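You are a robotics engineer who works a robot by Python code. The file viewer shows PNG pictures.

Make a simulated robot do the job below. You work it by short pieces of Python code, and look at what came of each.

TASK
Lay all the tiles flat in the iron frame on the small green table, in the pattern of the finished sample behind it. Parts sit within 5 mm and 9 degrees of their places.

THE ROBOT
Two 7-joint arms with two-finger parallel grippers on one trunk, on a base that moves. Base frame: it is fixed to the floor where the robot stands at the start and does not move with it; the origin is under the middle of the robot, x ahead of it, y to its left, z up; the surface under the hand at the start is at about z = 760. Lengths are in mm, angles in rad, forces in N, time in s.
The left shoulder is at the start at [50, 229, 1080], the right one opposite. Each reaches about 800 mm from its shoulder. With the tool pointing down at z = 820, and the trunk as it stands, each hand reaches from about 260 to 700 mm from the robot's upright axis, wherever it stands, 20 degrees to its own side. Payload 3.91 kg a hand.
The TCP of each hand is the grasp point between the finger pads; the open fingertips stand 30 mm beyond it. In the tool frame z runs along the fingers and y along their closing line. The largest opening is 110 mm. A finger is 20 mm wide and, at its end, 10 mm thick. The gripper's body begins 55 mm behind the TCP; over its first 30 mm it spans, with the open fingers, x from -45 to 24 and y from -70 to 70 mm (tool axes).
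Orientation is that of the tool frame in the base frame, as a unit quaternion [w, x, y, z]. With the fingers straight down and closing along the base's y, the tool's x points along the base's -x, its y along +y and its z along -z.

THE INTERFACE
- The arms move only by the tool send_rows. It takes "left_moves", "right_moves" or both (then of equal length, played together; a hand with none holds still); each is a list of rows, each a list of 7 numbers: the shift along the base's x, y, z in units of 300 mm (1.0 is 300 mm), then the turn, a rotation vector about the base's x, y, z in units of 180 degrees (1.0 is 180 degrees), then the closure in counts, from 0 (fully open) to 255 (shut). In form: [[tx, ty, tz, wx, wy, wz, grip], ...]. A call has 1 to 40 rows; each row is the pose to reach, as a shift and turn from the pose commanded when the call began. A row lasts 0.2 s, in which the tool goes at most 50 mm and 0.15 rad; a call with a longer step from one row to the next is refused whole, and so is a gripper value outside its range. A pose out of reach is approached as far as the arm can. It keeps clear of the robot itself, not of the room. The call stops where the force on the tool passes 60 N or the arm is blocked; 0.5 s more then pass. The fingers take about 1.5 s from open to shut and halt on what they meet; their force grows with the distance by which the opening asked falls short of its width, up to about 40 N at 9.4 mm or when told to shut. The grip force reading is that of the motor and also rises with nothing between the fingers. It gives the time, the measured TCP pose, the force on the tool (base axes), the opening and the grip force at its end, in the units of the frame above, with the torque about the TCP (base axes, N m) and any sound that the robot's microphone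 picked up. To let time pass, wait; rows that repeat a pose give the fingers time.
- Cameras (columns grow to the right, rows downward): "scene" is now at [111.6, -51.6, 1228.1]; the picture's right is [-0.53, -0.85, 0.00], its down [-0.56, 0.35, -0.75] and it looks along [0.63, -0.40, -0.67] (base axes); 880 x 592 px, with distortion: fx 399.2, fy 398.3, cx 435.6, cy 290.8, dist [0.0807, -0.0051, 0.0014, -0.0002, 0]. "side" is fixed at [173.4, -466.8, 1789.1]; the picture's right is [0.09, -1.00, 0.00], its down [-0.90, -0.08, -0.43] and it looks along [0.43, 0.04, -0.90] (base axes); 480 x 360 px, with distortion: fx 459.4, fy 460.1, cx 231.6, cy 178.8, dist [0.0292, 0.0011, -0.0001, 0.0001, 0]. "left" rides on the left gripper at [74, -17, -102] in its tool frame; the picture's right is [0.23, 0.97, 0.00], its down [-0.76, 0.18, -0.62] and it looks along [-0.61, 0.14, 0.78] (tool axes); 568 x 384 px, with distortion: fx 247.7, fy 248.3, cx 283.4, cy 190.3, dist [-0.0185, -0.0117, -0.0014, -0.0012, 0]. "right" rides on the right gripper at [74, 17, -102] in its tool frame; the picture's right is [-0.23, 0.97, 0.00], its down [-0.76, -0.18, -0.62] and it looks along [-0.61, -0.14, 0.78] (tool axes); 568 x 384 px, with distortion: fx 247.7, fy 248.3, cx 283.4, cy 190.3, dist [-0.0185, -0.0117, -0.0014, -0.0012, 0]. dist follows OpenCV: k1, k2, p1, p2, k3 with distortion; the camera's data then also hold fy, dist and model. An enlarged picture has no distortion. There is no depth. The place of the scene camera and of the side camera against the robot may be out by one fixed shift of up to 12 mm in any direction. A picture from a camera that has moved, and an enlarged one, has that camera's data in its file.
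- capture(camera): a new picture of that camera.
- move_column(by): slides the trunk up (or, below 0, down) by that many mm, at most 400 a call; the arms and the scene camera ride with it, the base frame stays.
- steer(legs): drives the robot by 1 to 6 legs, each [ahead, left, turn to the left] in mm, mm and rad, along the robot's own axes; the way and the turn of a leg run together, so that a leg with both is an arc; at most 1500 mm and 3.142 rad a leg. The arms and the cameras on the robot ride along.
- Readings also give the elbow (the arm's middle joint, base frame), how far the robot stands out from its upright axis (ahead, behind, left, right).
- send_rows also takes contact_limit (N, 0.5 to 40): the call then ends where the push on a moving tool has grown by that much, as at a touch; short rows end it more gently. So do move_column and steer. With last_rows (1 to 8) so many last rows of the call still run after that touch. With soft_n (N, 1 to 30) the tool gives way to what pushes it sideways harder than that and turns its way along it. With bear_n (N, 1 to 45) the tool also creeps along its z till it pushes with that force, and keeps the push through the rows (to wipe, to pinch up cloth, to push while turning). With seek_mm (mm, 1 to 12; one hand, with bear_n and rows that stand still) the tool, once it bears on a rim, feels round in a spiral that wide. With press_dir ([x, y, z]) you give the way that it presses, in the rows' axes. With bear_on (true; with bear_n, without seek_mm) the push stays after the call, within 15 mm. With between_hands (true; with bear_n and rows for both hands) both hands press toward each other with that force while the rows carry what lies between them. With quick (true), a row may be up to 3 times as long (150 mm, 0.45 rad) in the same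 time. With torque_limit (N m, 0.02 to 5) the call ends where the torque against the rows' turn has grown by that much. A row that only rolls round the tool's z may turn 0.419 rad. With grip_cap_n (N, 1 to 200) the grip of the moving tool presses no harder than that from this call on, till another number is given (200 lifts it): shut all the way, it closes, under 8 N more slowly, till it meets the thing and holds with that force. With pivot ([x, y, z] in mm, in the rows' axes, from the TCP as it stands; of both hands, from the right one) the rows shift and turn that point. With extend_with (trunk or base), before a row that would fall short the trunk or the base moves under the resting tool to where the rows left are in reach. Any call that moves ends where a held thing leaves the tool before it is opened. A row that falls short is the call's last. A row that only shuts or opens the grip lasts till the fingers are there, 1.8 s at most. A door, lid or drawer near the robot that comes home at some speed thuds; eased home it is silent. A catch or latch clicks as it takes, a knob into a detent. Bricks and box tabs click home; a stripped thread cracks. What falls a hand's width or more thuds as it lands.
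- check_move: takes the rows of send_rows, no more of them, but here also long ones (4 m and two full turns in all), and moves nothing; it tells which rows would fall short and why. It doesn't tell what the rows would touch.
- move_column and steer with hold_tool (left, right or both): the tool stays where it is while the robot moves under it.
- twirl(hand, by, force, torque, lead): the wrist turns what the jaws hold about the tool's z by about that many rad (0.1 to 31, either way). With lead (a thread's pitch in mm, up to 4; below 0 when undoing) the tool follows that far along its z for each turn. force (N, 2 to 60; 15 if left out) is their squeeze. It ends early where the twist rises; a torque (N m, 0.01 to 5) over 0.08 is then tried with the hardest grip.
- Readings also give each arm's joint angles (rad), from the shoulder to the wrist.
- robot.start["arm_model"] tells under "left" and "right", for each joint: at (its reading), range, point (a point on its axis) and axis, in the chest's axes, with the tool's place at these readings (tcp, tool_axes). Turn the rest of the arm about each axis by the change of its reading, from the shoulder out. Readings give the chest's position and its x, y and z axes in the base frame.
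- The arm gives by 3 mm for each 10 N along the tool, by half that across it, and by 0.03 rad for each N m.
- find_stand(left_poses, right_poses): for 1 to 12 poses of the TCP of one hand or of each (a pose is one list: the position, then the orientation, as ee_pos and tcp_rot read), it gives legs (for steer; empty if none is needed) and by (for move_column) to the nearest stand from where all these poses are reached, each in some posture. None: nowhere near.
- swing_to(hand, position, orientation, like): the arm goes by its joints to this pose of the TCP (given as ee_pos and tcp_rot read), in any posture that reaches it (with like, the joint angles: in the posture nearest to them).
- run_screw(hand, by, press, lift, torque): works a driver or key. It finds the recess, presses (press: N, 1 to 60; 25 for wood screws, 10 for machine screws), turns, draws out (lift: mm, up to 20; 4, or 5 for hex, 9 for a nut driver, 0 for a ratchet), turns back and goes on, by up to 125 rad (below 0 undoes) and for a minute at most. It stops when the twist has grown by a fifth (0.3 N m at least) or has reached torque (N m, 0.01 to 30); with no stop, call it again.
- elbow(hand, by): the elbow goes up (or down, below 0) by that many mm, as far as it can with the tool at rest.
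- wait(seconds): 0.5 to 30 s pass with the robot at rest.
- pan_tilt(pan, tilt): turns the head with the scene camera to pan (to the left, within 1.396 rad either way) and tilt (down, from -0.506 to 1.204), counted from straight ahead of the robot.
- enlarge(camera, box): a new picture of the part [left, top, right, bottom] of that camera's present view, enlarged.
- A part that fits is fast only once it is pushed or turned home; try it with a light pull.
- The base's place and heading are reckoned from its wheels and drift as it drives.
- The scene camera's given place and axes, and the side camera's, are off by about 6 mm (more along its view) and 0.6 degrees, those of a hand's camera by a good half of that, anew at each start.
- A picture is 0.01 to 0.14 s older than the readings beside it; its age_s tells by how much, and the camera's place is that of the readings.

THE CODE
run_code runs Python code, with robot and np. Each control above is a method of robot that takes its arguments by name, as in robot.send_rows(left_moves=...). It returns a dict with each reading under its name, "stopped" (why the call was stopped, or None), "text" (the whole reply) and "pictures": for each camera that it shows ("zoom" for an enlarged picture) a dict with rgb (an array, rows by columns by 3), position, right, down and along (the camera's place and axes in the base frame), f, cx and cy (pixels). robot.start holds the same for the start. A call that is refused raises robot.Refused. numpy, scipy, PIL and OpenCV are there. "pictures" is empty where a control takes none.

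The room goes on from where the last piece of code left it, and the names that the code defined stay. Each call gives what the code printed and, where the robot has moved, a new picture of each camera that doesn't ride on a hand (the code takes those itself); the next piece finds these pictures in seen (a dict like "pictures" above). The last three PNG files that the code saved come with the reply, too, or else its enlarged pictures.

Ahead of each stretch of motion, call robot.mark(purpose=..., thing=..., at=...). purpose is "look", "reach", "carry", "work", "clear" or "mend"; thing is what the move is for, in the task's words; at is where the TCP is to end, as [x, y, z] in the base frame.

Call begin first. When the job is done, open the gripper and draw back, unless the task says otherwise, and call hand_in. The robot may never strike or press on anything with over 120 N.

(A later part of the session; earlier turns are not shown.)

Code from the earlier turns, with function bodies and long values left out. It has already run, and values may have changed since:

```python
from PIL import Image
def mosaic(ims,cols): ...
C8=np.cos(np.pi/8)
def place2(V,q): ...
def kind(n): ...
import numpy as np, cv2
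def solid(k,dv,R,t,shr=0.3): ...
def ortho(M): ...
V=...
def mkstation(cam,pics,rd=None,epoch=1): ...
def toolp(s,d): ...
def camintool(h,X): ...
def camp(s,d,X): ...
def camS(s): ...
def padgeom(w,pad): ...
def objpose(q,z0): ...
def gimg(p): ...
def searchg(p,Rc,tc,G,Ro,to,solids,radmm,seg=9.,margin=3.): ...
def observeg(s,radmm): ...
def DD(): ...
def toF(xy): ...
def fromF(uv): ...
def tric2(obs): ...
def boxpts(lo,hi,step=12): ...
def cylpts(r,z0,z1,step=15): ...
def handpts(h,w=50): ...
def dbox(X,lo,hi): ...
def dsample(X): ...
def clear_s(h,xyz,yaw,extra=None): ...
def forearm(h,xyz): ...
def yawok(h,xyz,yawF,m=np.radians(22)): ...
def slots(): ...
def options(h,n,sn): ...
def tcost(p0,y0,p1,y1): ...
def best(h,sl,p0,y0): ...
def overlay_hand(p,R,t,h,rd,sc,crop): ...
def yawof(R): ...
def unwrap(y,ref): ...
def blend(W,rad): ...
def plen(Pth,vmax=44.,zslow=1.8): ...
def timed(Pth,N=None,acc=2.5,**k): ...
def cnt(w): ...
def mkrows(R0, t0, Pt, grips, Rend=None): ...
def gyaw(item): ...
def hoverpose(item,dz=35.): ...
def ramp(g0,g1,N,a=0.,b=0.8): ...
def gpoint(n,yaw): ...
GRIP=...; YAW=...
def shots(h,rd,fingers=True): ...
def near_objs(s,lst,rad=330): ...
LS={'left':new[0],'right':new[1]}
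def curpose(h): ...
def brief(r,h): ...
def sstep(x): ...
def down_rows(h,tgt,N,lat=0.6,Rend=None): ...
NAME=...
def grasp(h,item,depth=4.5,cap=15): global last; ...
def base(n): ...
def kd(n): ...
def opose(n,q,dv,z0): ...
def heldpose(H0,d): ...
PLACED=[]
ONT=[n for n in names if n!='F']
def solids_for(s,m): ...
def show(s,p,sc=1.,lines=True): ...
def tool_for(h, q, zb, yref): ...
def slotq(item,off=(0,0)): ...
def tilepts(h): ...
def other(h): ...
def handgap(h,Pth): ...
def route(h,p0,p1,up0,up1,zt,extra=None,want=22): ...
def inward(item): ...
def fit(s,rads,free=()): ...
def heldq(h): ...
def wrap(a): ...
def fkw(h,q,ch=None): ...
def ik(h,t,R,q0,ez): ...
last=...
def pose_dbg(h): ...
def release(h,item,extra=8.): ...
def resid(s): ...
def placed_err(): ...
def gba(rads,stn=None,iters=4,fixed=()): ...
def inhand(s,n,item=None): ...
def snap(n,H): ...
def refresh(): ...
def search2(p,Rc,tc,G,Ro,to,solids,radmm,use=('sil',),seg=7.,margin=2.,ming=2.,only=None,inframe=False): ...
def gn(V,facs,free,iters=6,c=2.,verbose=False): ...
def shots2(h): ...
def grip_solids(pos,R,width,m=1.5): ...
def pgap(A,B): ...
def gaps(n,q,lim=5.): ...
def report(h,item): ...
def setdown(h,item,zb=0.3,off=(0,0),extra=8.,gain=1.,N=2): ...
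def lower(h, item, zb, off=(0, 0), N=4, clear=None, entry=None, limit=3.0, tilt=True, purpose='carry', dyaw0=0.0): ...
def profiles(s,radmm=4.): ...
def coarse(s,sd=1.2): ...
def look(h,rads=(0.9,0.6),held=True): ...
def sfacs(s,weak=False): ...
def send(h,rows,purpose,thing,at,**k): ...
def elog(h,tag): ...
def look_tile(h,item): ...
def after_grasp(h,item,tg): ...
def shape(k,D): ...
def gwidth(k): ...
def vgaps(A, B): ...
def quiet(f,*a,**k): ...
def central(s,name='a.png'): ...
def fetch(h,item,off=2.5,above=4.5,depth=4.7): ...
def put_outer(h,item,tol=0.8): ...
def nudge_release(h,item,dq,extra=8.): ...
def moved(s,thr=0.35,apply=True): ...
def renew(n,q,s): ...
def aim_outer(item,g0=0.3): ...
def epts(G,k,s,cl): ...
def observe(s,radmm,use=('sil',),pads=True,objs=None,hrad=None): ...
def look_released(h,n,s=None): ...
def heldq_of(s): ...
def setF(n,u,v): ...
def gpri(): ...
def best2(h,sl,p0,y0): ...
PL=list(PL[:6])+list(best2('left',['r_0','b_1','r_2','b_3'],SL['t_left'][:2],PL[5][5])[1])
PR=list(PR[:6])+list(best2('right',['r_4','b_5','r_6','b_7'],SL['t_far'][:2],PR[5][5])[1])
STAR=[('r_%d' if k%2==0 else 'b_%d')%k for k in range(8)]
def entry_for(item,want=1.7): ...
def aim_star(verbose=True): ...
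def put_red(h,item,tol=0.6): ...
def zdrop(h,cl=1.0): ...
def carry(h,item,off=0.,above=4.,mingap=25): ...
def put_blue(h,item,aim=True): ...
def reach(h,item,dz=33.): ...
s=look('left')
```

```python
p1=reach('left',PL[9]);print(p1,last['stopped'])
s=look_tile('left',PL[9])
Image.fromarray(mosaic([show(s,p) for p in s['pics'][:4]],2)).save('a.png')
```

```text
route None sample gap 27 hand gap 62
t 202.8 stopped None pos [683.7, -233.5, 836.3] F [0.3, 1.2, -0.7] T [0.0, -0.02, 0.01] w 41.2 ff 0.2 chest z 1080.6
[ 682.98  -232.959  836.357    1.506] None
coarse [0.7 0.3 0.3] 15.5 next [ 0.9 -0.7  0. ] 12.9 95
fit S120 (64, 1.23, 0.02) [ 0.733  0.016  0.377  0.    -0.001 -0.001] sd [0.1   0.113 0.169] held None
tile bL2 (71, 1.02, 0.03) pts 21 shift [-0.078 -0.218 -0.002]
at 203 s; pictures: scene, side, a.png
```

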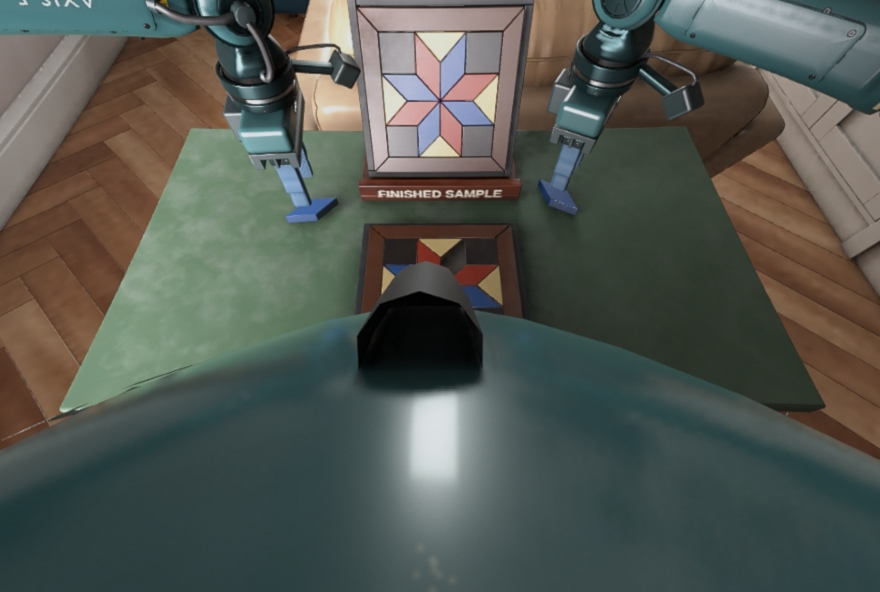

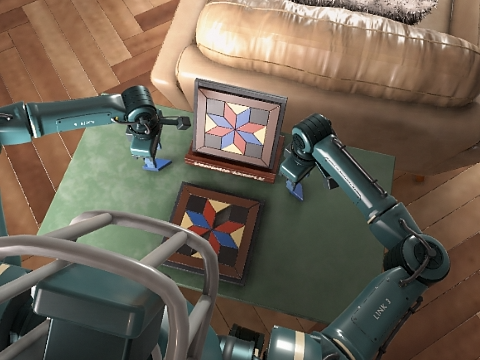

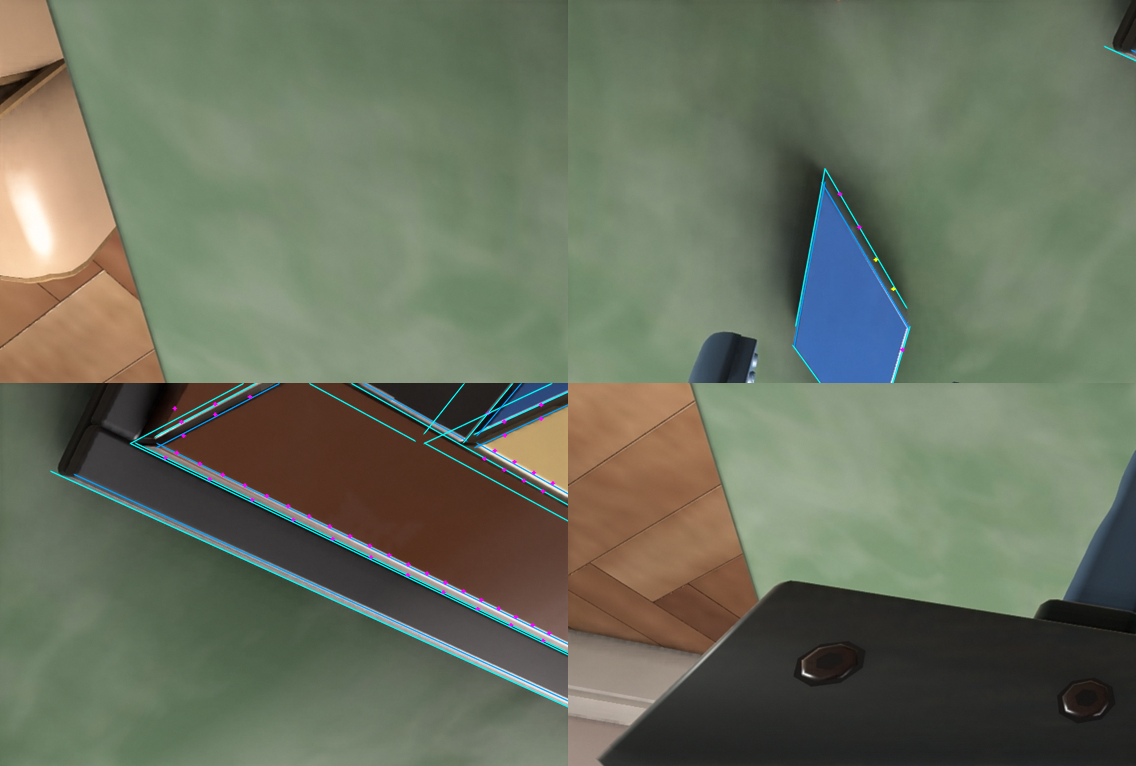

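```python
s=fetch('right',PR[9],off=0,depth=4.4,above=4)
aim_star('b_7')
central(s)
```

```text
target [ 647.196 -581.516  798.957    0.885]
t 205.8 stopped None pos [646.4, -583.2, 798.3] F [0.5, -0.5, -1.4] T [-0.04, 0.0, 0.01] w 27.9 ff 12.0 chest z 1080.6
fit S122 (33, 0.53, 0.0) [ 0.415 -0.299  0.492  0.001 -0.     0.   ] sd [0.155 0.432 0.385] held None
in hand (54, 0.45, 0.0) t [-0.941 -0.302 38.856] depth 5.06 moved [ 0.446 -0.415 -0.002] tilt [-0.005 -0.004]
grasp error [-0.326 -1.187 -0.661 -0.003]
route (80, 0.85, 0.5) sample gap 27 hand gap 64
t 209.2 stopped None pos [550.0, -406.8, 827.7] F [0.2, 0.0, -0.8] T [0.01, 0.01, -0.01] w 27.9 ff 11.4 chest z 1082.3
coarse [-0.5 -0.7  0. ] 76.5 next [ 0.3 -1.3 -0.9] 58.8 342
fit S123 (390, 0.78, 0.04) [-0.475 -0.688  0.012  0.001  0.001 -0.001] sd [0.044 0.045 0.044] held [ 0.175 -0.073  0.    -0.    -0.     0.   ]
held [ 0.172 -0.072 -0.    -0.    -0.     0.   ]
held vs slot (u,v,deg) [-1.134  0.862  0.088] over floor 18.12 lean [-0.001 -0.002] gaps {'eRC': 3.19, 'sR2': 2.56, 'tR2': 1.49, 'rR1': 1.07, 'rL2': 0.7, 'rR2': 1.91, 'rL1': 2.36, 'bR2': 1.34, 'bL1': 1.63}
b_7 from nominal [ 0.072 -0.819] -0.16 {'t_far': [1.5, 1.3], 's_FR': [1.8, 1.6], 'r_6': [1.5, 1.3], 'r_0': [2.0, 1.5]} tip 2.0
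at 209 s; pictures: scene, side, a.png
```

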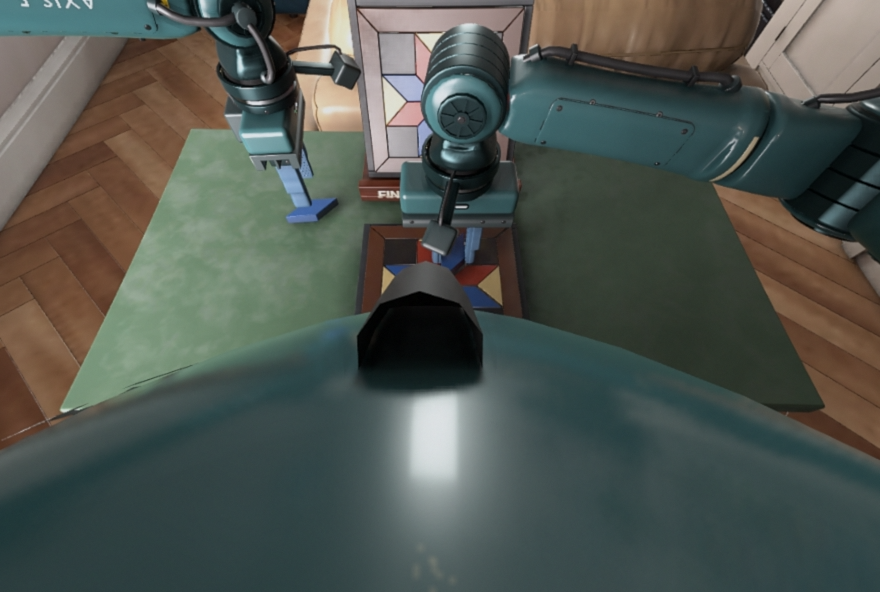

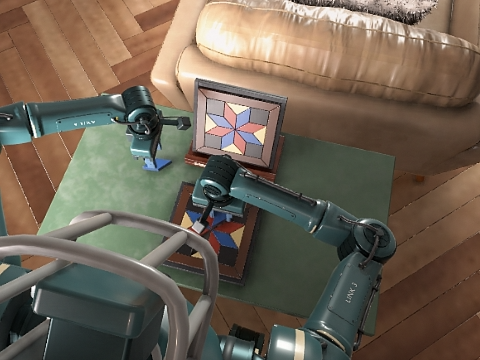

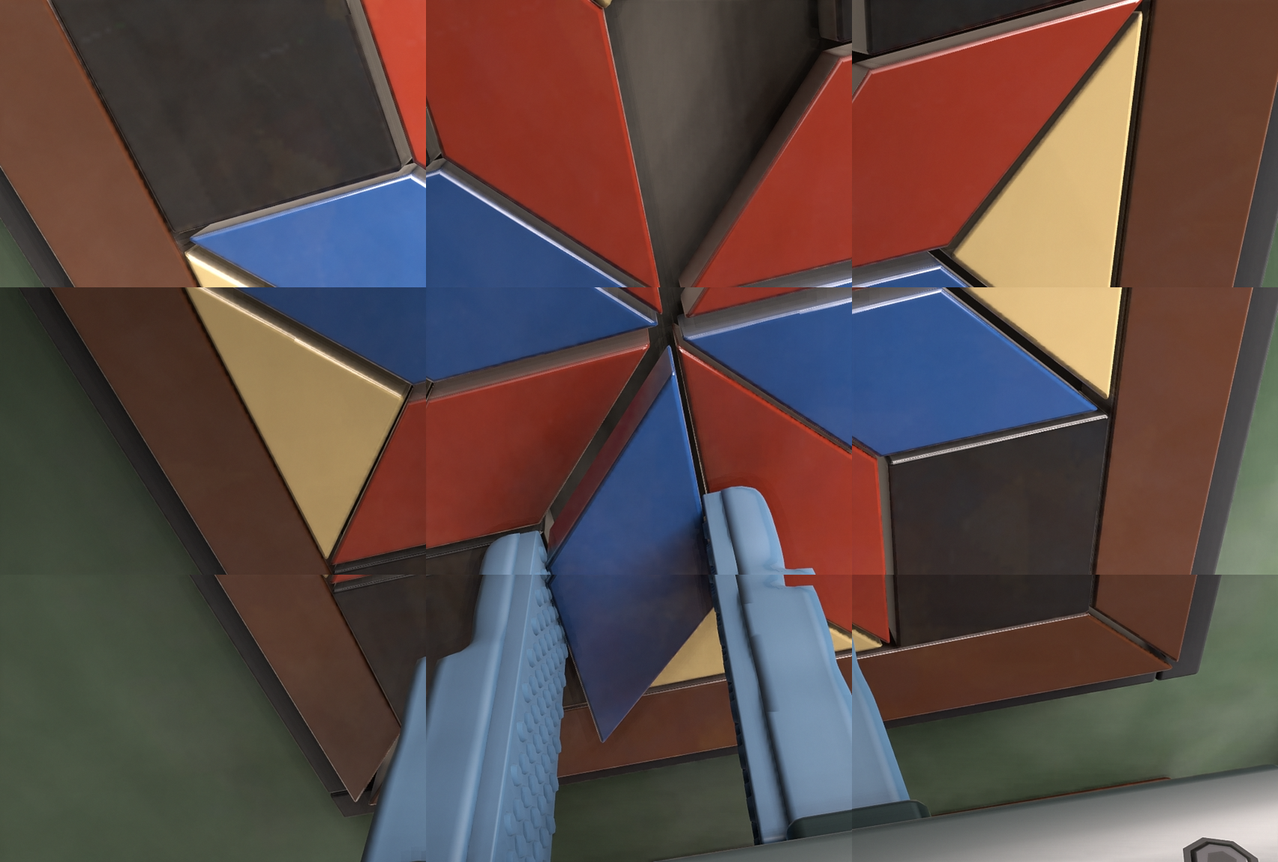

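```python
print(put_blue('right',PR[9],aim=False))
```

```text
step [  1.034  -0.987 -12.031  -0.001]
t 210.5 stopped None pos [551.5, -408.4, 815.8] F [1.0, 0.6, 0.2] T [0.01, -0.01, -0.03] w 27.9 ff 12.0 chest z 1082.3
coarse [-0.3 -0.7 -0.3] 74.3 next [-1.1 -0.1  0.3] 58.9 331
fit S124 (384, 0.68, 0.04) [-0.459 -0.64  -0.186  0.001  0.     0.   ] sd [0.041 0.039 0.042] held [ 0.351 -0.017  0.009 -0.    -0.     0.   ]
held vs slot (u,v,deg) [0.378 0.172 0.095] over floor 6.07 lean [0.    0.004] gaps {'eRC': 1.64, 'sR2': 1.87, 'tR2': 0.9, 'rR1': 1.66, 'rL2': 1.4, 'rR2': 2.94, 'rL1': 3.07, 'bR2': 2.62, 'bL1': 2.33}
t 211.0 stopped None pos [551.5, -408.4, 815.9] F [0.3, -0.1, 0.4] T [-0.02, 0.03, 0.0] w 37.2 ff 0.1 chest z 1082.3
released PbR1 (397, 0.65, 0.02) pts 17 shift [-0.258  0.136] 0.2 gaps {'eRC': 1.85, 'sR2': 2.09, 'tR2': 1.01, 'rR1': 1.58, 'rL2': 1.39, 'rR2': 2.71, 'rL1': 3.07, 'bR2': 2.31, 'bL1': 2.32}
True
at 211 s; pictures: scene, side, a.png
```

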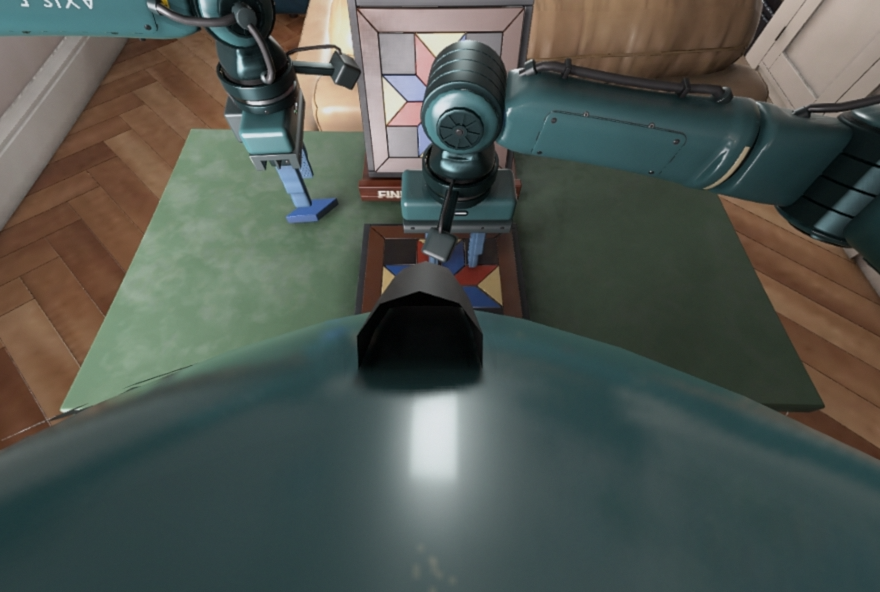

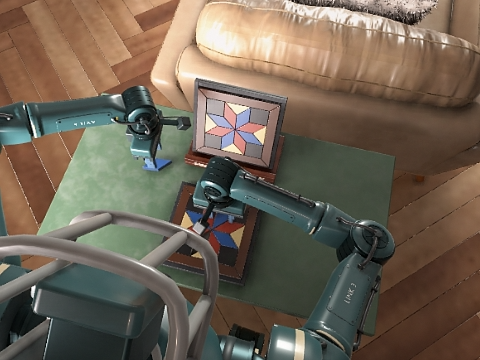

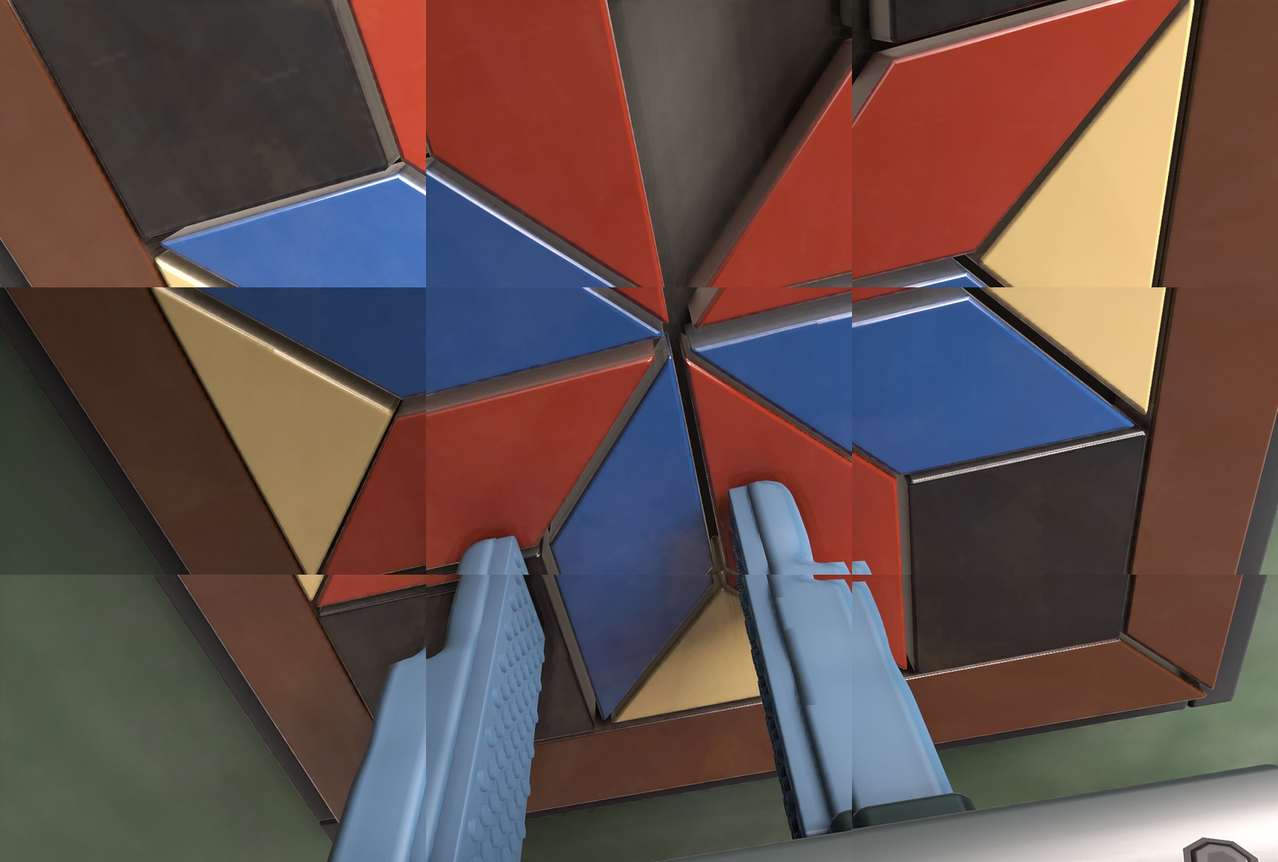

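```python
def drawback(h,uv,z,go=True):
    R,t,y=curpose(h);p0=np.r_[t,y];p1=np.r_[fromF(uv),z,y]
    W=[p0,np.r_[p0[:2],p0[2]+45,y],p1];A=blend(W,[(33,60)])
    c=min(clear_s(h,p[:3],p[3],None) for p in A[::4]);gp=handgap(h,A[::6]);Pt=timed(A)
    print('from',toF(p0),'sample gap',round(c),'hand gap',round(gp),'rows',len(Pt));print(np.round(Pt,1))
    if c<10 or gp<25: raise RuntimeError('too close')
    rows=mkrows(R,t,Pt,float(GRIP[h]))
    if go: send(h,rows,'clear','blue diamond tile',p1);YAW[h]=y
    return rows
rows=drawback('right',[20,-215],900,go=False)
print(robot.check_move(right_moves=rows)['text'])
print(NAME)
```

```text
from [ 35.685 -15.513] sample gap 109 hand gap 63 rows 9
[[ 550.6 -409.2  820.7   -0.2]
 [ 550.4 -409.9  834.9   -0.2]
 [ 546.9 -423.9  855.8   -0.2]
 [ 538.7 -456.5  870.2   -0.2]
 [ 528.8 -495.5  878.3   -0.2]
 [ 519.  -534.7  886.2   -0.2]
 [ 509.6 -571.9  893.7   -0.2]
 [ 503.7 -595.4  898.4   -0.2]
 [ 501.7 -603.3  900.    -0.2]]
every row is in reach
{'e': 'brown border tile', 's': 'black square tile', 't': 'cream triangle tile', 'r': 'red diamond tile', 'b': 'blue diamond tile'}
at 211 s; pictures: scene, side
```

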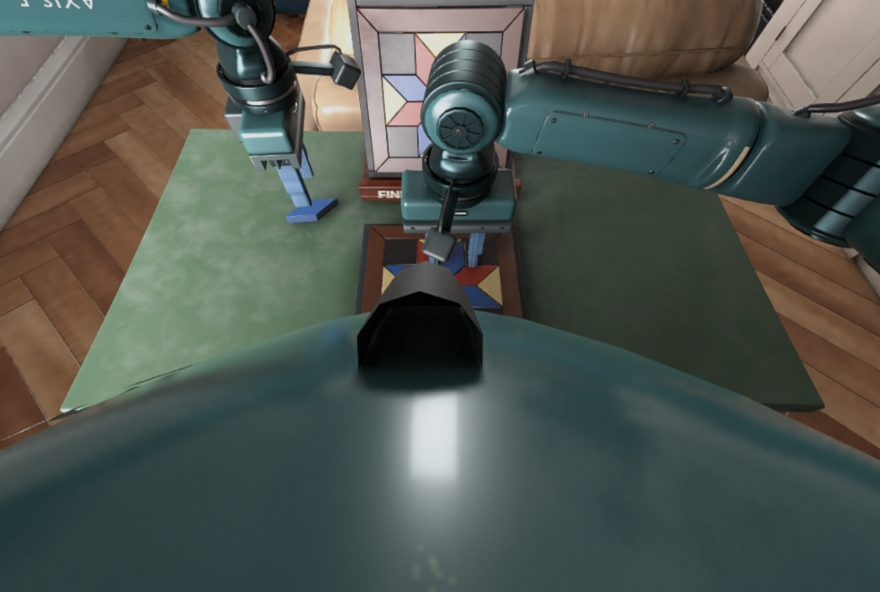

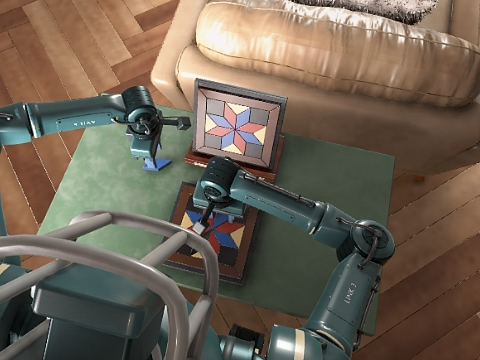

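```python
drawback('right',[20,-215],900);print(last['stopped'])
s=fetch('left',PL[9],off=0,depth=4.4,above=4)
aim_star('b_3')
central(s)
```

```text
from [ 35.685 -15.513] sample gap 109 hand gap 63 rows 9
[[ 550.6 -409.2  820.7   -0.2]
 [ 550.4 -409.9  834.9   -0.2]
 [ 546.9 -423.9  855.8   -0.2]
 [ 538.7 -456.5  870.2   -0.2]
 [ 528.8 -495.5  878.3   -0.2]
 [ 519.  -534.7  886.2   -0.2]
 [ 509.6 -571.9  893.7   -0.2]
 [ 503.7 -595.4  898.4   -0.2]
 [ 501.7 -603.3  900.    -0.2]]
t 213.2 stopped None pos [502.1, -603.6, 900.3] F [0.2, -0.2, -0.1] T [0.0, -0.03, 0.0] w 37.2 ff 0.1 chest z 1079.9
None
target [ 682.894 -233.201  798.968    1.504]
t 216.0 stopped None pos [682.1, -232.5, 799.7] F [-0.5, 0.8, 0.1] T [0.01, -0.03, -0.03] w 28.3 ff 12.1 chest z 1079.9
fit S127 (20, 1.22, 0.0) [-0.851 -0.445  0.253 -0.     0.     0.   ] sd [0.365 0.116 0.557] held None
in hand (38, 0.95, 0.03) t [-0.151  0.059 40.173] depth 3.72 moved [-0.725  0.084 -0.003] tilt [ 0.003 -0.   ]
grasp error [-0.811 -0.063  0.678 -0.001]
route None sample gap 24 hand gap 2
Traceback (most recent call last):
  File "code91", line 2, in <module>
    s=fetch('left',PL[9],off=0,depth=4.4,above=4)
  File "code61", line 9, in fetch
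    carry(h,item,off=off,above=above)
    ~~~~~^^^^^^^^^^^^^^^^^^^^^^^^^^^^
  File "code78", line 6, in carry
    if c<10 or gp<mingap: raise RuntimeError('too close')
                          ^^^^^^^^^^^^^^^^^^^^^^^^^^^^^^^
RuntimeError: too close
at 216 s; pictures: scene, side, 1691_zoom.png, 1692_zoom.png, 1693_zoom.png
```

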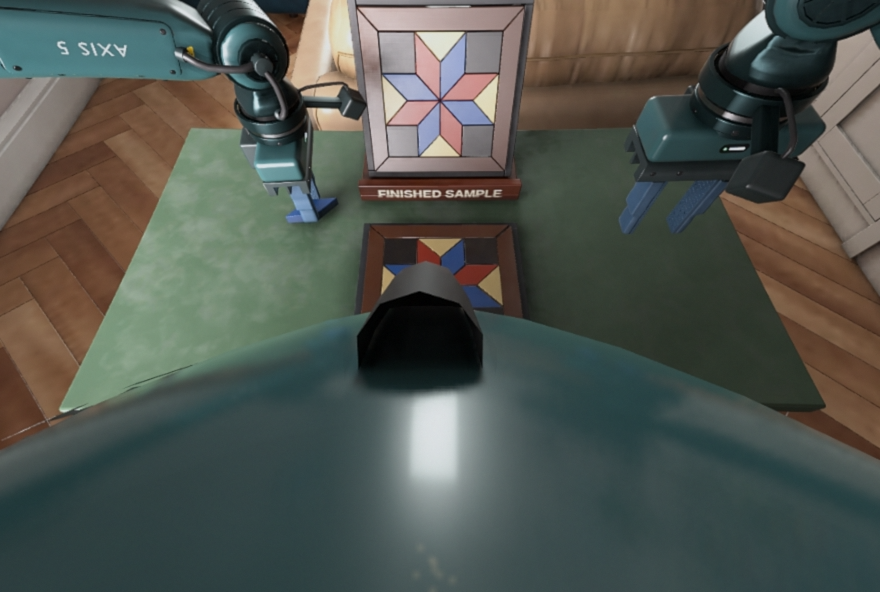

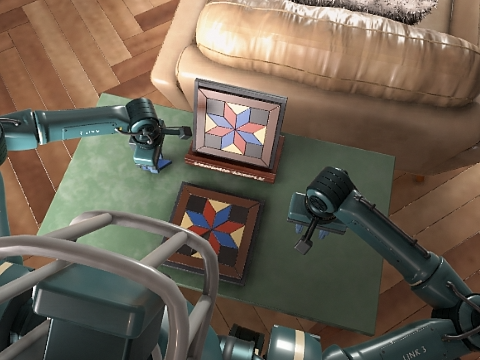

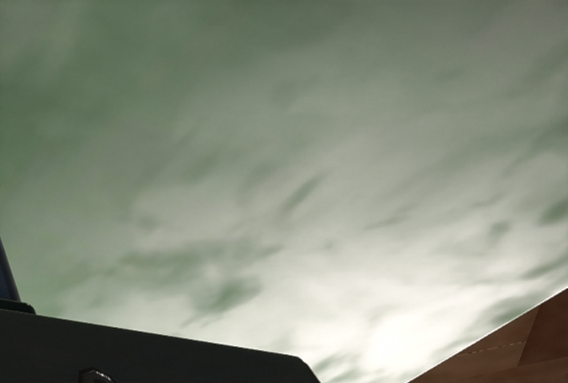

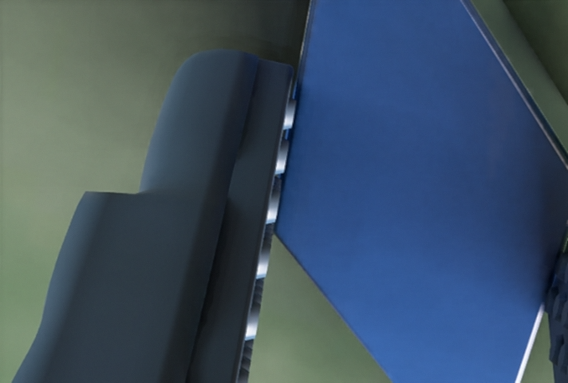

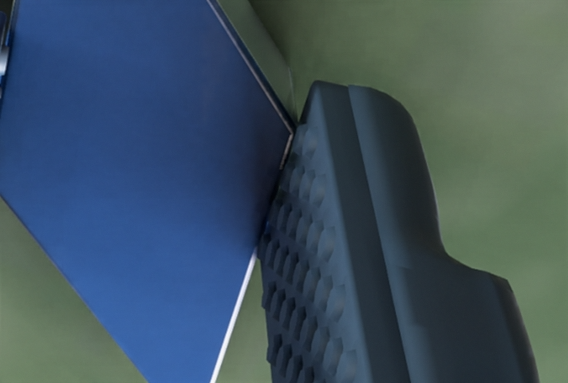

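```python
h='left';item=PL[9];d=DD();R,t,y=curpose(h);p0=np.r_[t,y];zb=V['z0'][0]+d['hf']+d['h']+4
Re,p1=tool_for(h,slotq(item,inward(item)*0),zb,item[5]+V['F'][2]);sc,c,A,cd=route(h,p0,p1,16,2,p1[2]+14,tilepts(h))
for p in A[::max(1,len(A)//14)].tolist()+[A[-1].tolist()]:
    p=np.array(p);print(toF(p),round(p[2]),round(np.degrees(p[3]-V['F'][2])),round(handgap(h,[p]),1))
print(toF(curpose('right')[1]),curpose('right')[2])
```

```text
[135.832 180.003] 800 96 60.7
[135.832 180.003] 806 96 60.7
[135.832 180.003] 813 96 60.9
[133.977 178.228] 826 96 59.2
[123.293 168.004] 837 99 50.3
[103.112 148.693] 842 103 35.2
[ 70.279 117.276] 843 111 5.7
[33.774 82.345] 843 119 3.3
[-0.431 49.614] 843 126 3.3
[-21.8    29.167] 841 131 3.2
[-33.671  17.808] 836 134 0.7
[-36.342  15.252] 831 135 2.4
[-36.342  15.252] 830 135 2.6
[-36.342  15.252] 830 135 2.8
[-36.342  15.252] 829 135 3.1
[-36.342  15.252] 829 135 2.9
[ 35.685 -15.513] -0.16958367940034574
at 216 s; pictures: none, as the robot has not moved
```

```python
s=mkstation('right',shots('right',last),last);s['objs']=near_objs(s,ONT+['F'],260)+PLACED;s['nopad']=True;LS['right']=s
try:
    coarse(s);fit(s,(0.9,0.6))
except Exception as e: print('fit',e)
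print(toF(curpose('right')[1]),curpose('right')[1])
assert np.linalg.norm(curpose('right')[1]-np.array(last['right_ee_pos']))<8
h='left';item=PL[9]
carry(h,item,off=0,above=4)
if abs(last[h+'_gripper_width']-gwidth(kind(item[0])))>1.5 or last['stopped']: raise RuntimeError('carry')
s=look(h);quiet(gba,(0.6,));elog(h,'carry');print('held',V[s['id']+'h']);report(h,item)
aim_star('b_3');central(s)
```

```text
coarse [-0.1  0.3 -0.3] 60.9 next [-0.7 -0.5  0.6] 56.9 285
fit S128 (285, 0.63, 0.0) [ 0.035  0.178 -0.39   0.001  0.001 -0.   ] sd [0.16  0.146 0.225] held None
[  20.029 -214.786] [ 501.751 -603.06   899.338]
route None sample gap 24 hand gap 77
t 219.0 stopped None pos [485.9, -367.5, 829.6] F [0.0, 0.2, 0.0] T [-0.02, 0.0, 0.03] w 28.3 ff 11.9 chest z 1080.4
coarse [-0.9  0.1 -0.6] 73.5 next [-0.9  1.1 -1.5] 52.7 311
fit S129 (322, 0.92, 0.05) [-0.898  0.137 -0.716  0.001 -0.001 -0.   ] sd [0.053 0.052 0.043] held [-0.034 -0.024 -0.    -0.    -0.     0.001]
held [ 0.018 -0.011 -0.001 -0.    -0.     0.001]
held vs slot (u,v,deg) [0.469 0.582 0.335] over floor 17.46 lean [-0.001  0.002] gaps {'eLA': 1.92, 'sL2': 1.17, 'tL1': 2.07, 'rR1': 4.69, 'rL2': 2.75, 'rR2': 2.09, 'rL1': 0.39, 'bR2': 2.65, 'bL1': 2.45, 'bR1': 2.48}
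b_3 from nominal [-0.517  0.595] -0.46 {'t_near': [1.6, 1.3], 's_NL': [1.8, 1.6], 'r_2': [1.3, 1.3], 'r_4': [1.9, 1.3]} tip 1.5
at 219 s; pictures: scene, side, a.png
```

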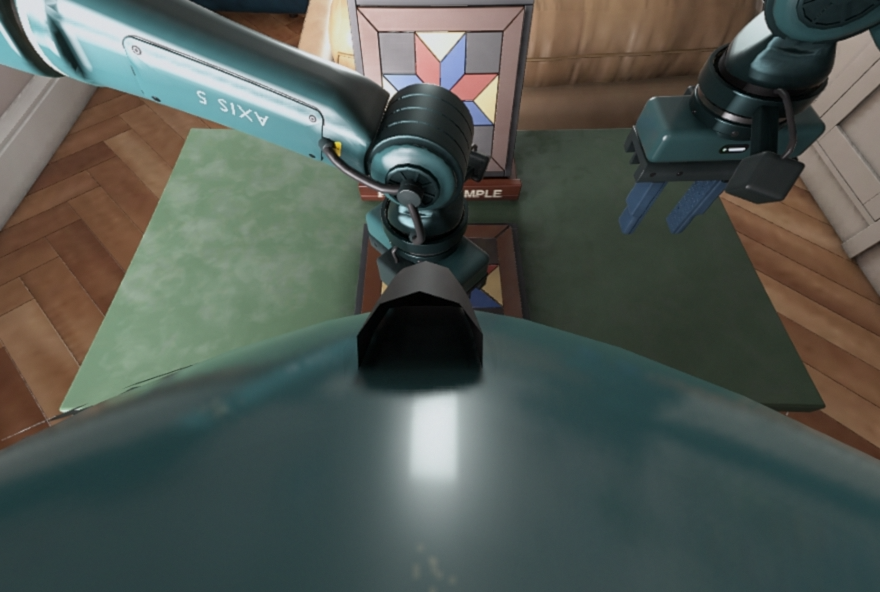

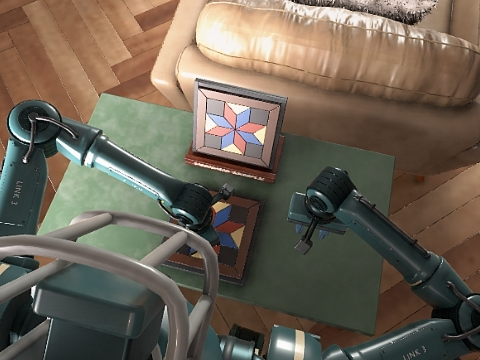

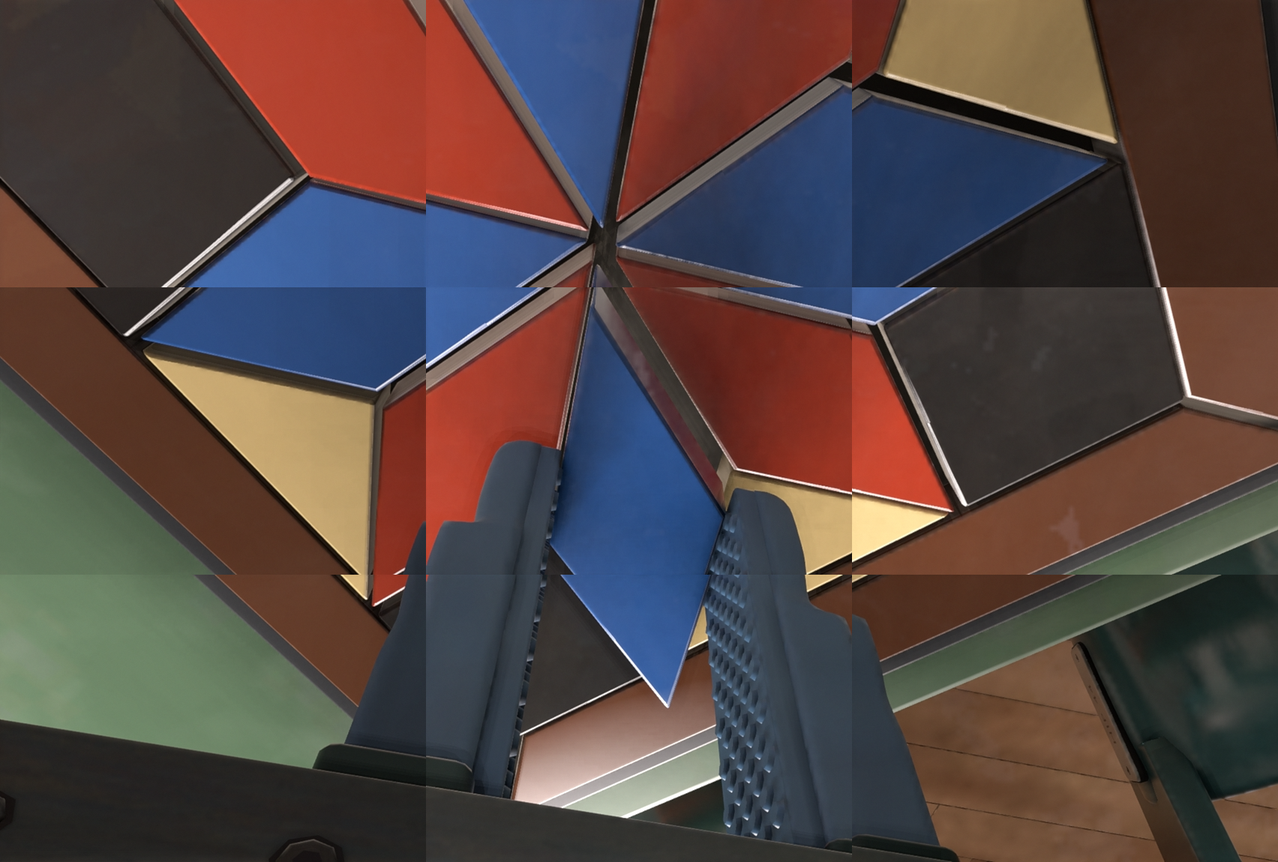

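```python
print(put_blue('left',PL[9],aim=False))
```

```text
step [ -0.509  -0.585 -12.856  -0.005]
t 220.3 stopped None pos [483.4, -368.9, 816.7] F [-0.2, 0.4, 0.5] T [-0.02, 0.01, -0.03] w 28.3 ff 12.1 chest z 1080.4
coarse [ 0.7  0.5 -0.9] 70.6 next [ 1.5 -0.1 -0.3] 48.0 301
fit S130 (303, 1.07, 0.03) [ 0.585  0.424 -1.183  0.001 -0.     0.002] sd [0.045 0.046 0.042] held [-0.068 -0.038 -0.001 -0.     0.    -0.002]
held vs slot (u,v,deg) [-0.368 -0.172  0.157] over floor 4.66 lean [-0.001  0.002] gaps {'eLA': 1.13, 'sL2': 1.84, 'tL1': 0.95, 'rR1': 3.86, 'rL2': 2.79, 'rR2': 1.26, 'rL1': 1.58, 'bR2': 1.82, 'bL1': 3.31, 'bR1': 1.65}
t 220.8 stopped None pos [483.4, -368.9, 816.6] F [0.5, 0.0, -0.5] T [0.01, 0.01, 0.01] w 37.2 ff 0.0 chest z 1080.4
released PbL2 (311, 1.03, 0.03) pts 17 shift [ 0.473 -0.526] 0.01 gaps {'eLA': 1.6, 'sL2': 2.37, 'tL1': 0.91, 'rR1': 3.34, 'rL2': 2.57, 'rR2': 0.74, 'rL1': 1.61, 'bR2': 1.31, 'bL1': 2.93, 'bR1': 1.13}
True
at 221 s; pictures: scene, side, a.png
```

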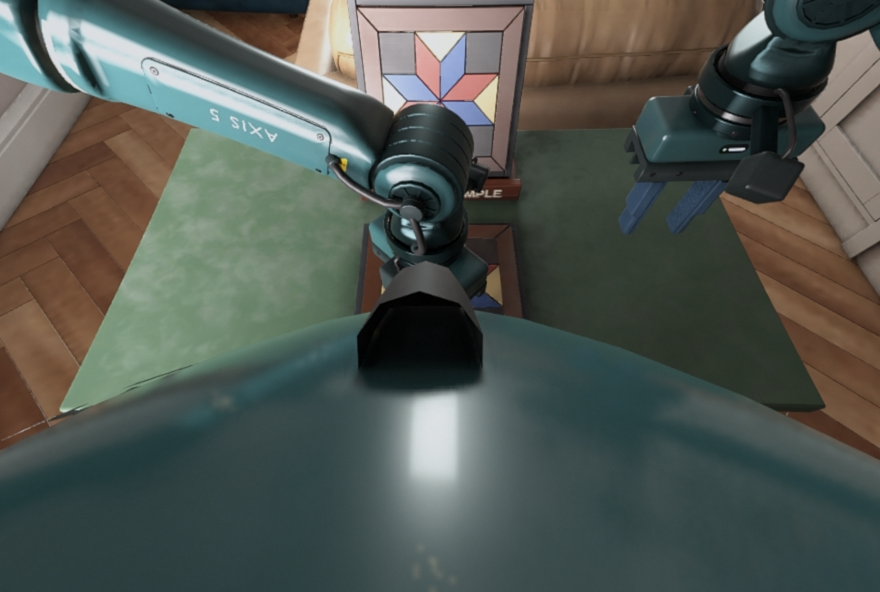

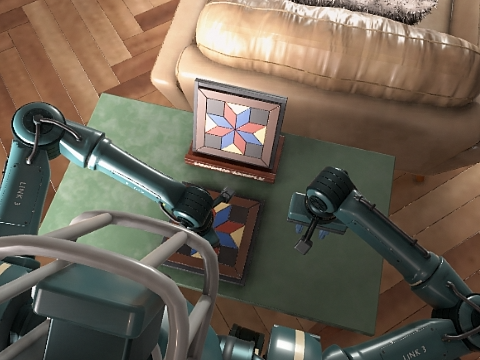

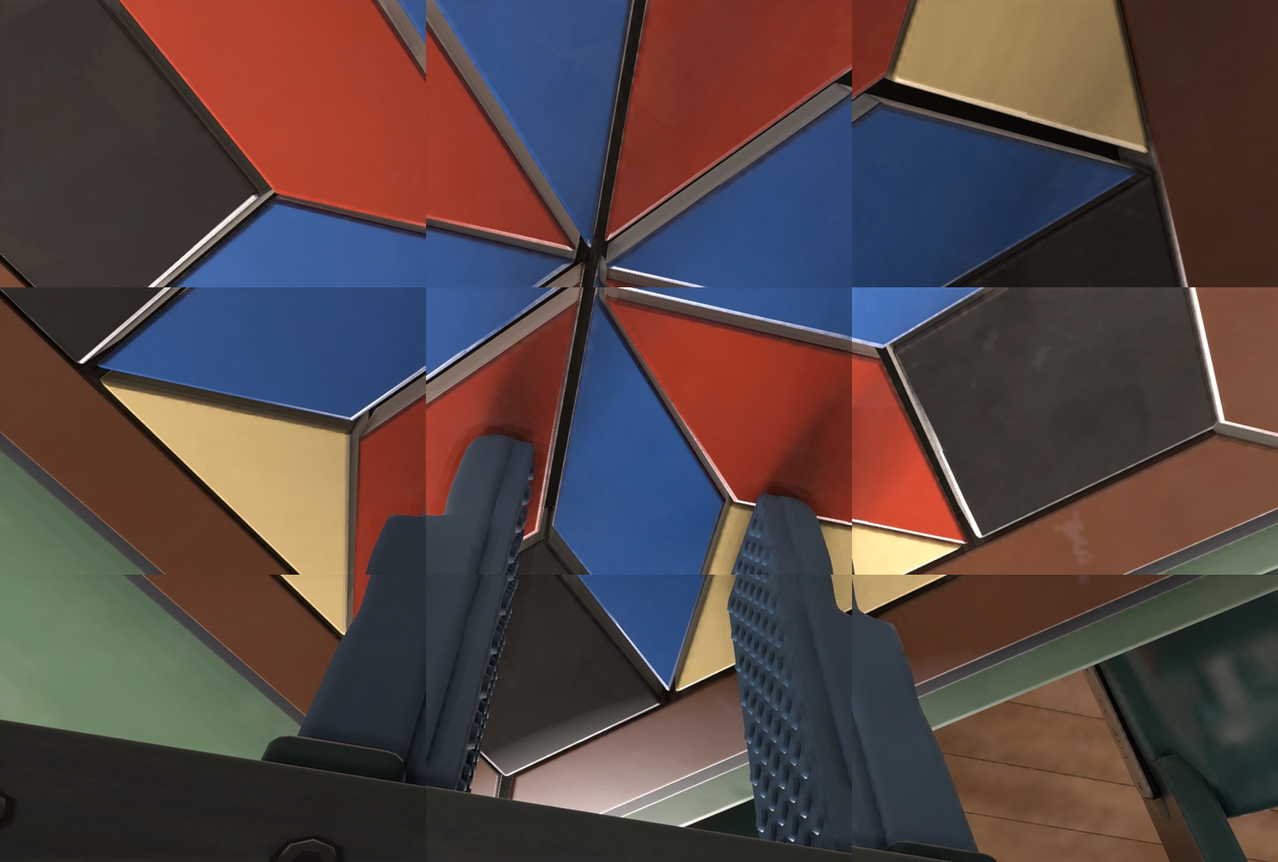

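```python
quiet(gba,(0.6,));d=DD();print(d)
a=d['a'];S0=slots()
for it in PL+PR:
    n='P'+it[0];sl=it[1];Pp=toF(place2(shape(kd(n),d),V[n]));c=Pp.mean(0)
    if sl in STAR:
        ga=np.pi/8+STAR.index(sl)*np.pi/4;nom=a*C8*np.array([np.cos(ga),np.sin(ga)])
    elif sl[0]=='s': nom=np.sign(c)*50.8
    elif sl[0]=='t': nom=np.where(np.abs(c)>20,np.sign(c)*56.9,0)
    else: nom=np.where(np.abs(c)>20,np.sign(c)*82.8,0)
    ang=np.degrees(V[n][2]-V['F'][2]);per=45 if sl not in STAR else 45
    da=(ang-(22.5 if sl in STAR else 0)+per/2)%per-per/2
    print(it[0],sl,'centre',np.round(c,1),'off',np.round(c-nom,1),round(np.linalg.norm(c-nom),1),'deg',round(da,1))
```

```text
{'a': np.float64(42.006701099218766), 'w': np.float64(21.954674075163425), 'g': np.float64(0.8340954818652179), 'h': np.float64(13.905150811767149), 'rt': np.float64(0.886622503438574), 'Fo': np.float64(208.1331475143867), 'Fi': np.float64(188.5273723210416), 'hr': np.float64(17.890119613407865), 'hf': np.float64(11.297184482258306), 'rf': np.float64(1.00536387412627), 'hb': np.float64(10.37102378449607), 'gs': np.float64(0.08780025111716257), 'gr': np.float64(-0.08397215118021902), 'gt': np.float64(-0.050194307580720195)}
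eLB e_left centre [ 0.4 83.6] off [0.4 0.8] 0.9 deg -0.0
eLA e_near centre [-83.3  -0.8] off [-0.5 -0.8] 1.0 deg -0.1
sL2 s_NL centre [-52.   52.3] off [-1.2  1.5] 1.9 deg -0.2
sL1 s_FL centre [52.3 52.2] off [1.5 1.4] 2.0 deg 0.2
tL1 t_near centre [-62.2  -0.3] off [-5.3 -0.3] 5.3 deg -0.1
tL2 t_left centre [ 0.5 62.6] off [0.5 5.7] 5.7 deg 0.1
rL2 r_0 centre [36.7 15.3] off [0.8 0.4] 0.9 deg 0.6
rL1 r_2 centre [-15.5  37.4] off [-0.7  1.6] 1.7 deg -0.4
bL1 b_1 centre [16.1 36.2] off [1.2 0.4] 1.3 deg -0.2
bL2 b_3 centre [-36.1  14.7] off [-0.2 -0.2] 0.3 deg -0.2
eRD e_right centre [  0.1 -83.6] off [ 0.1 -0.8] 0.8 deg -0.0
eRC e_far centre [83.5  0.4] off [0.7 0.4] 0.8 deg -0.0
sR1 s_NR centre [-51.3 -52.1] off [-0.5 -1.3] 1.4 deg 0.0
sR2 s_FR centre [ 52.5 -52.5] off [ 1.7 -1.7] 2.4 deg 0.1
tR1 t_right centre [  0.5 -63.3] off [ 0.5 -6.4] 6.4 deg -0.2
tR2 t_far centre [61.9 -0. ] off [ 5. -0.] 5.0 deg 0.1
rR1 r_6 centre [ 15.7 -38.1] off [ 0.8 -2.2] 2.4 deg 0.2
rR2 r_4 centre [-37.3 -15.3] off [-1.5 -0.4] 1.5 deg 0.3
bR2 b_5 centre [-15.5 -36.2] off [-0.7 -0.4] 0.8 deg 0.4
bR1 b_7 centre [ 36.1 -15.4] off [ 0.3 -0.6] 0.6 deg 0.2
at 221 s; pictures: none, as the robot has not moved
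```

```python
print(shape('tr',d) if False else shape(kd('PtR1'),d))
cn=a*(1+2**-.5)-a*2**-.5/3;ok=True
for it in PL+PR:
    if it[1][0]=='t':
        n='P'+it[0];c=toF(place2(shape(kd(n),d),V[n])).mean(0);nom=np.where(np.abs(c)>20,np.sign(c)*cn,0)
        print(it[1],'centroid',np.round(c,1),'nominal',np.round(nom,1),'off',round(np.linalg.norm(c-nom),1),'| origin',np.round(toF(V[n]),1));ok&=np.linalg.norm(c-nom)<3
if ok:
    drawback('left',[20,235],900);print(last['stopped'])
```

```text
[[ 14.297   0.   ]
 [-14.46   28.757]
 [-14.46  -28.757]]
t_near centroid [-62.2  -0.3] nominal [-61.8   0. ] off 0.5 | origin [-57.3  -0.3]
t_left centroid [ 0.5 62.6] nominal [ 0.  61.8] off 0.9 | origin [ 0.5 57.7]
t_right centroid [  0.5 -63.3] nominal [  0.  -61.8] off 1.6 | origin [  0.5 -58.4]
t_far centroid [61.9 -0. ] nominal [61.8  0. ] off 0.1 | origin [57.  -0.1]
from [-36.558  14.945] sample gap 140 hand gap 76 rows 10
[[ 484.5 -367.1  820.2    2.2]
 [ 484.7 -366.6  833.7    2.2]
 [ 489.8 -355.2  853.6    2.2]
 [ 502.4 -326.9  867.7    2.2]
 [ 518.  -292.   874.9    2.2]
 [ 533.8 -256.7  881.6    2.2]
 [ 549.6 -221.4  888.3    2.2]
 [ 564.5 -187.9  894.6    2.2]
 [ 574.  -166.7  898.7    2.2]
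 [ 577.1 -159.7  900.     2.2]]
t 223.2 stopped None pos [576.8, -159.4, 900.4] F [0.2, -0.2, -0.2] T [0.0, -0.03, -0.03] w 37.2 ff 0.1 chest z 1081.0
None
at 223 s; pictures: scene, side
```

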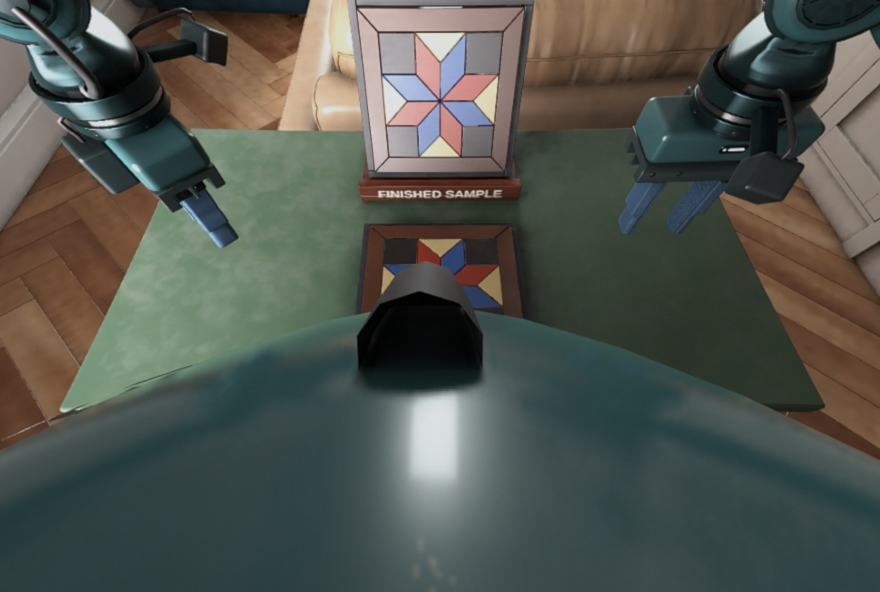

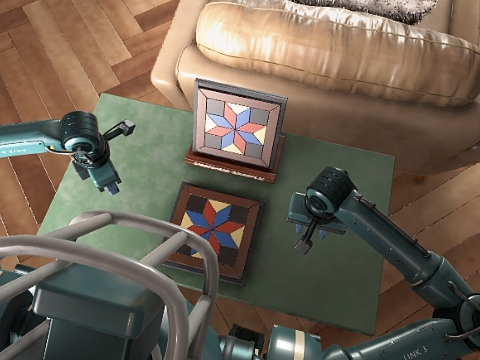

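```python
z1=robot.enlarge(camera='side',box=[120,70,330,295])['pictures']['zoom']['rgb']
Image.fromarray(z1).resize((z1.shape[1]*2,z1.shape[0]*2),Image.LANCZOS).save('a.png')
r=robot.capture(camera='right')['pictures']['right']['rgb'];l=robot.capture(camera='left')['pictures']['left']['rgb']
Image.fromarray(np.hstack([l,r])).save('b.png')
print(z1.shape)
```

```text
(358, 480, 3)
at 223 s; pictures: a.png, b.png
```

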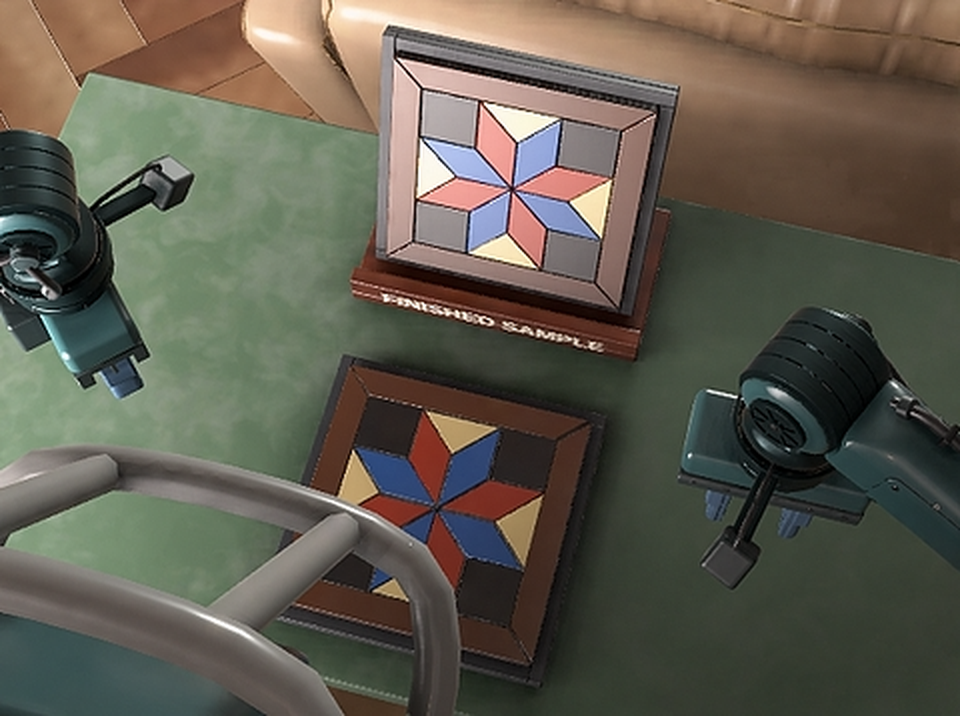

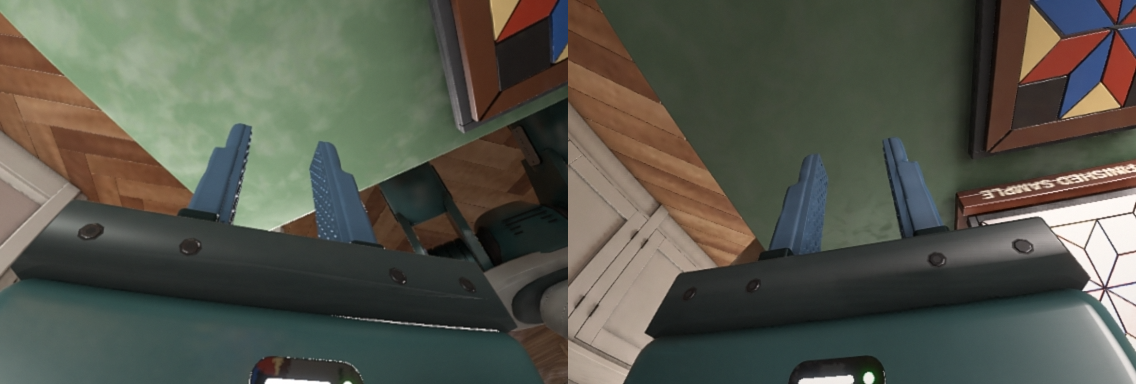

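Request:
hand_in()

```text
Handed in.
```

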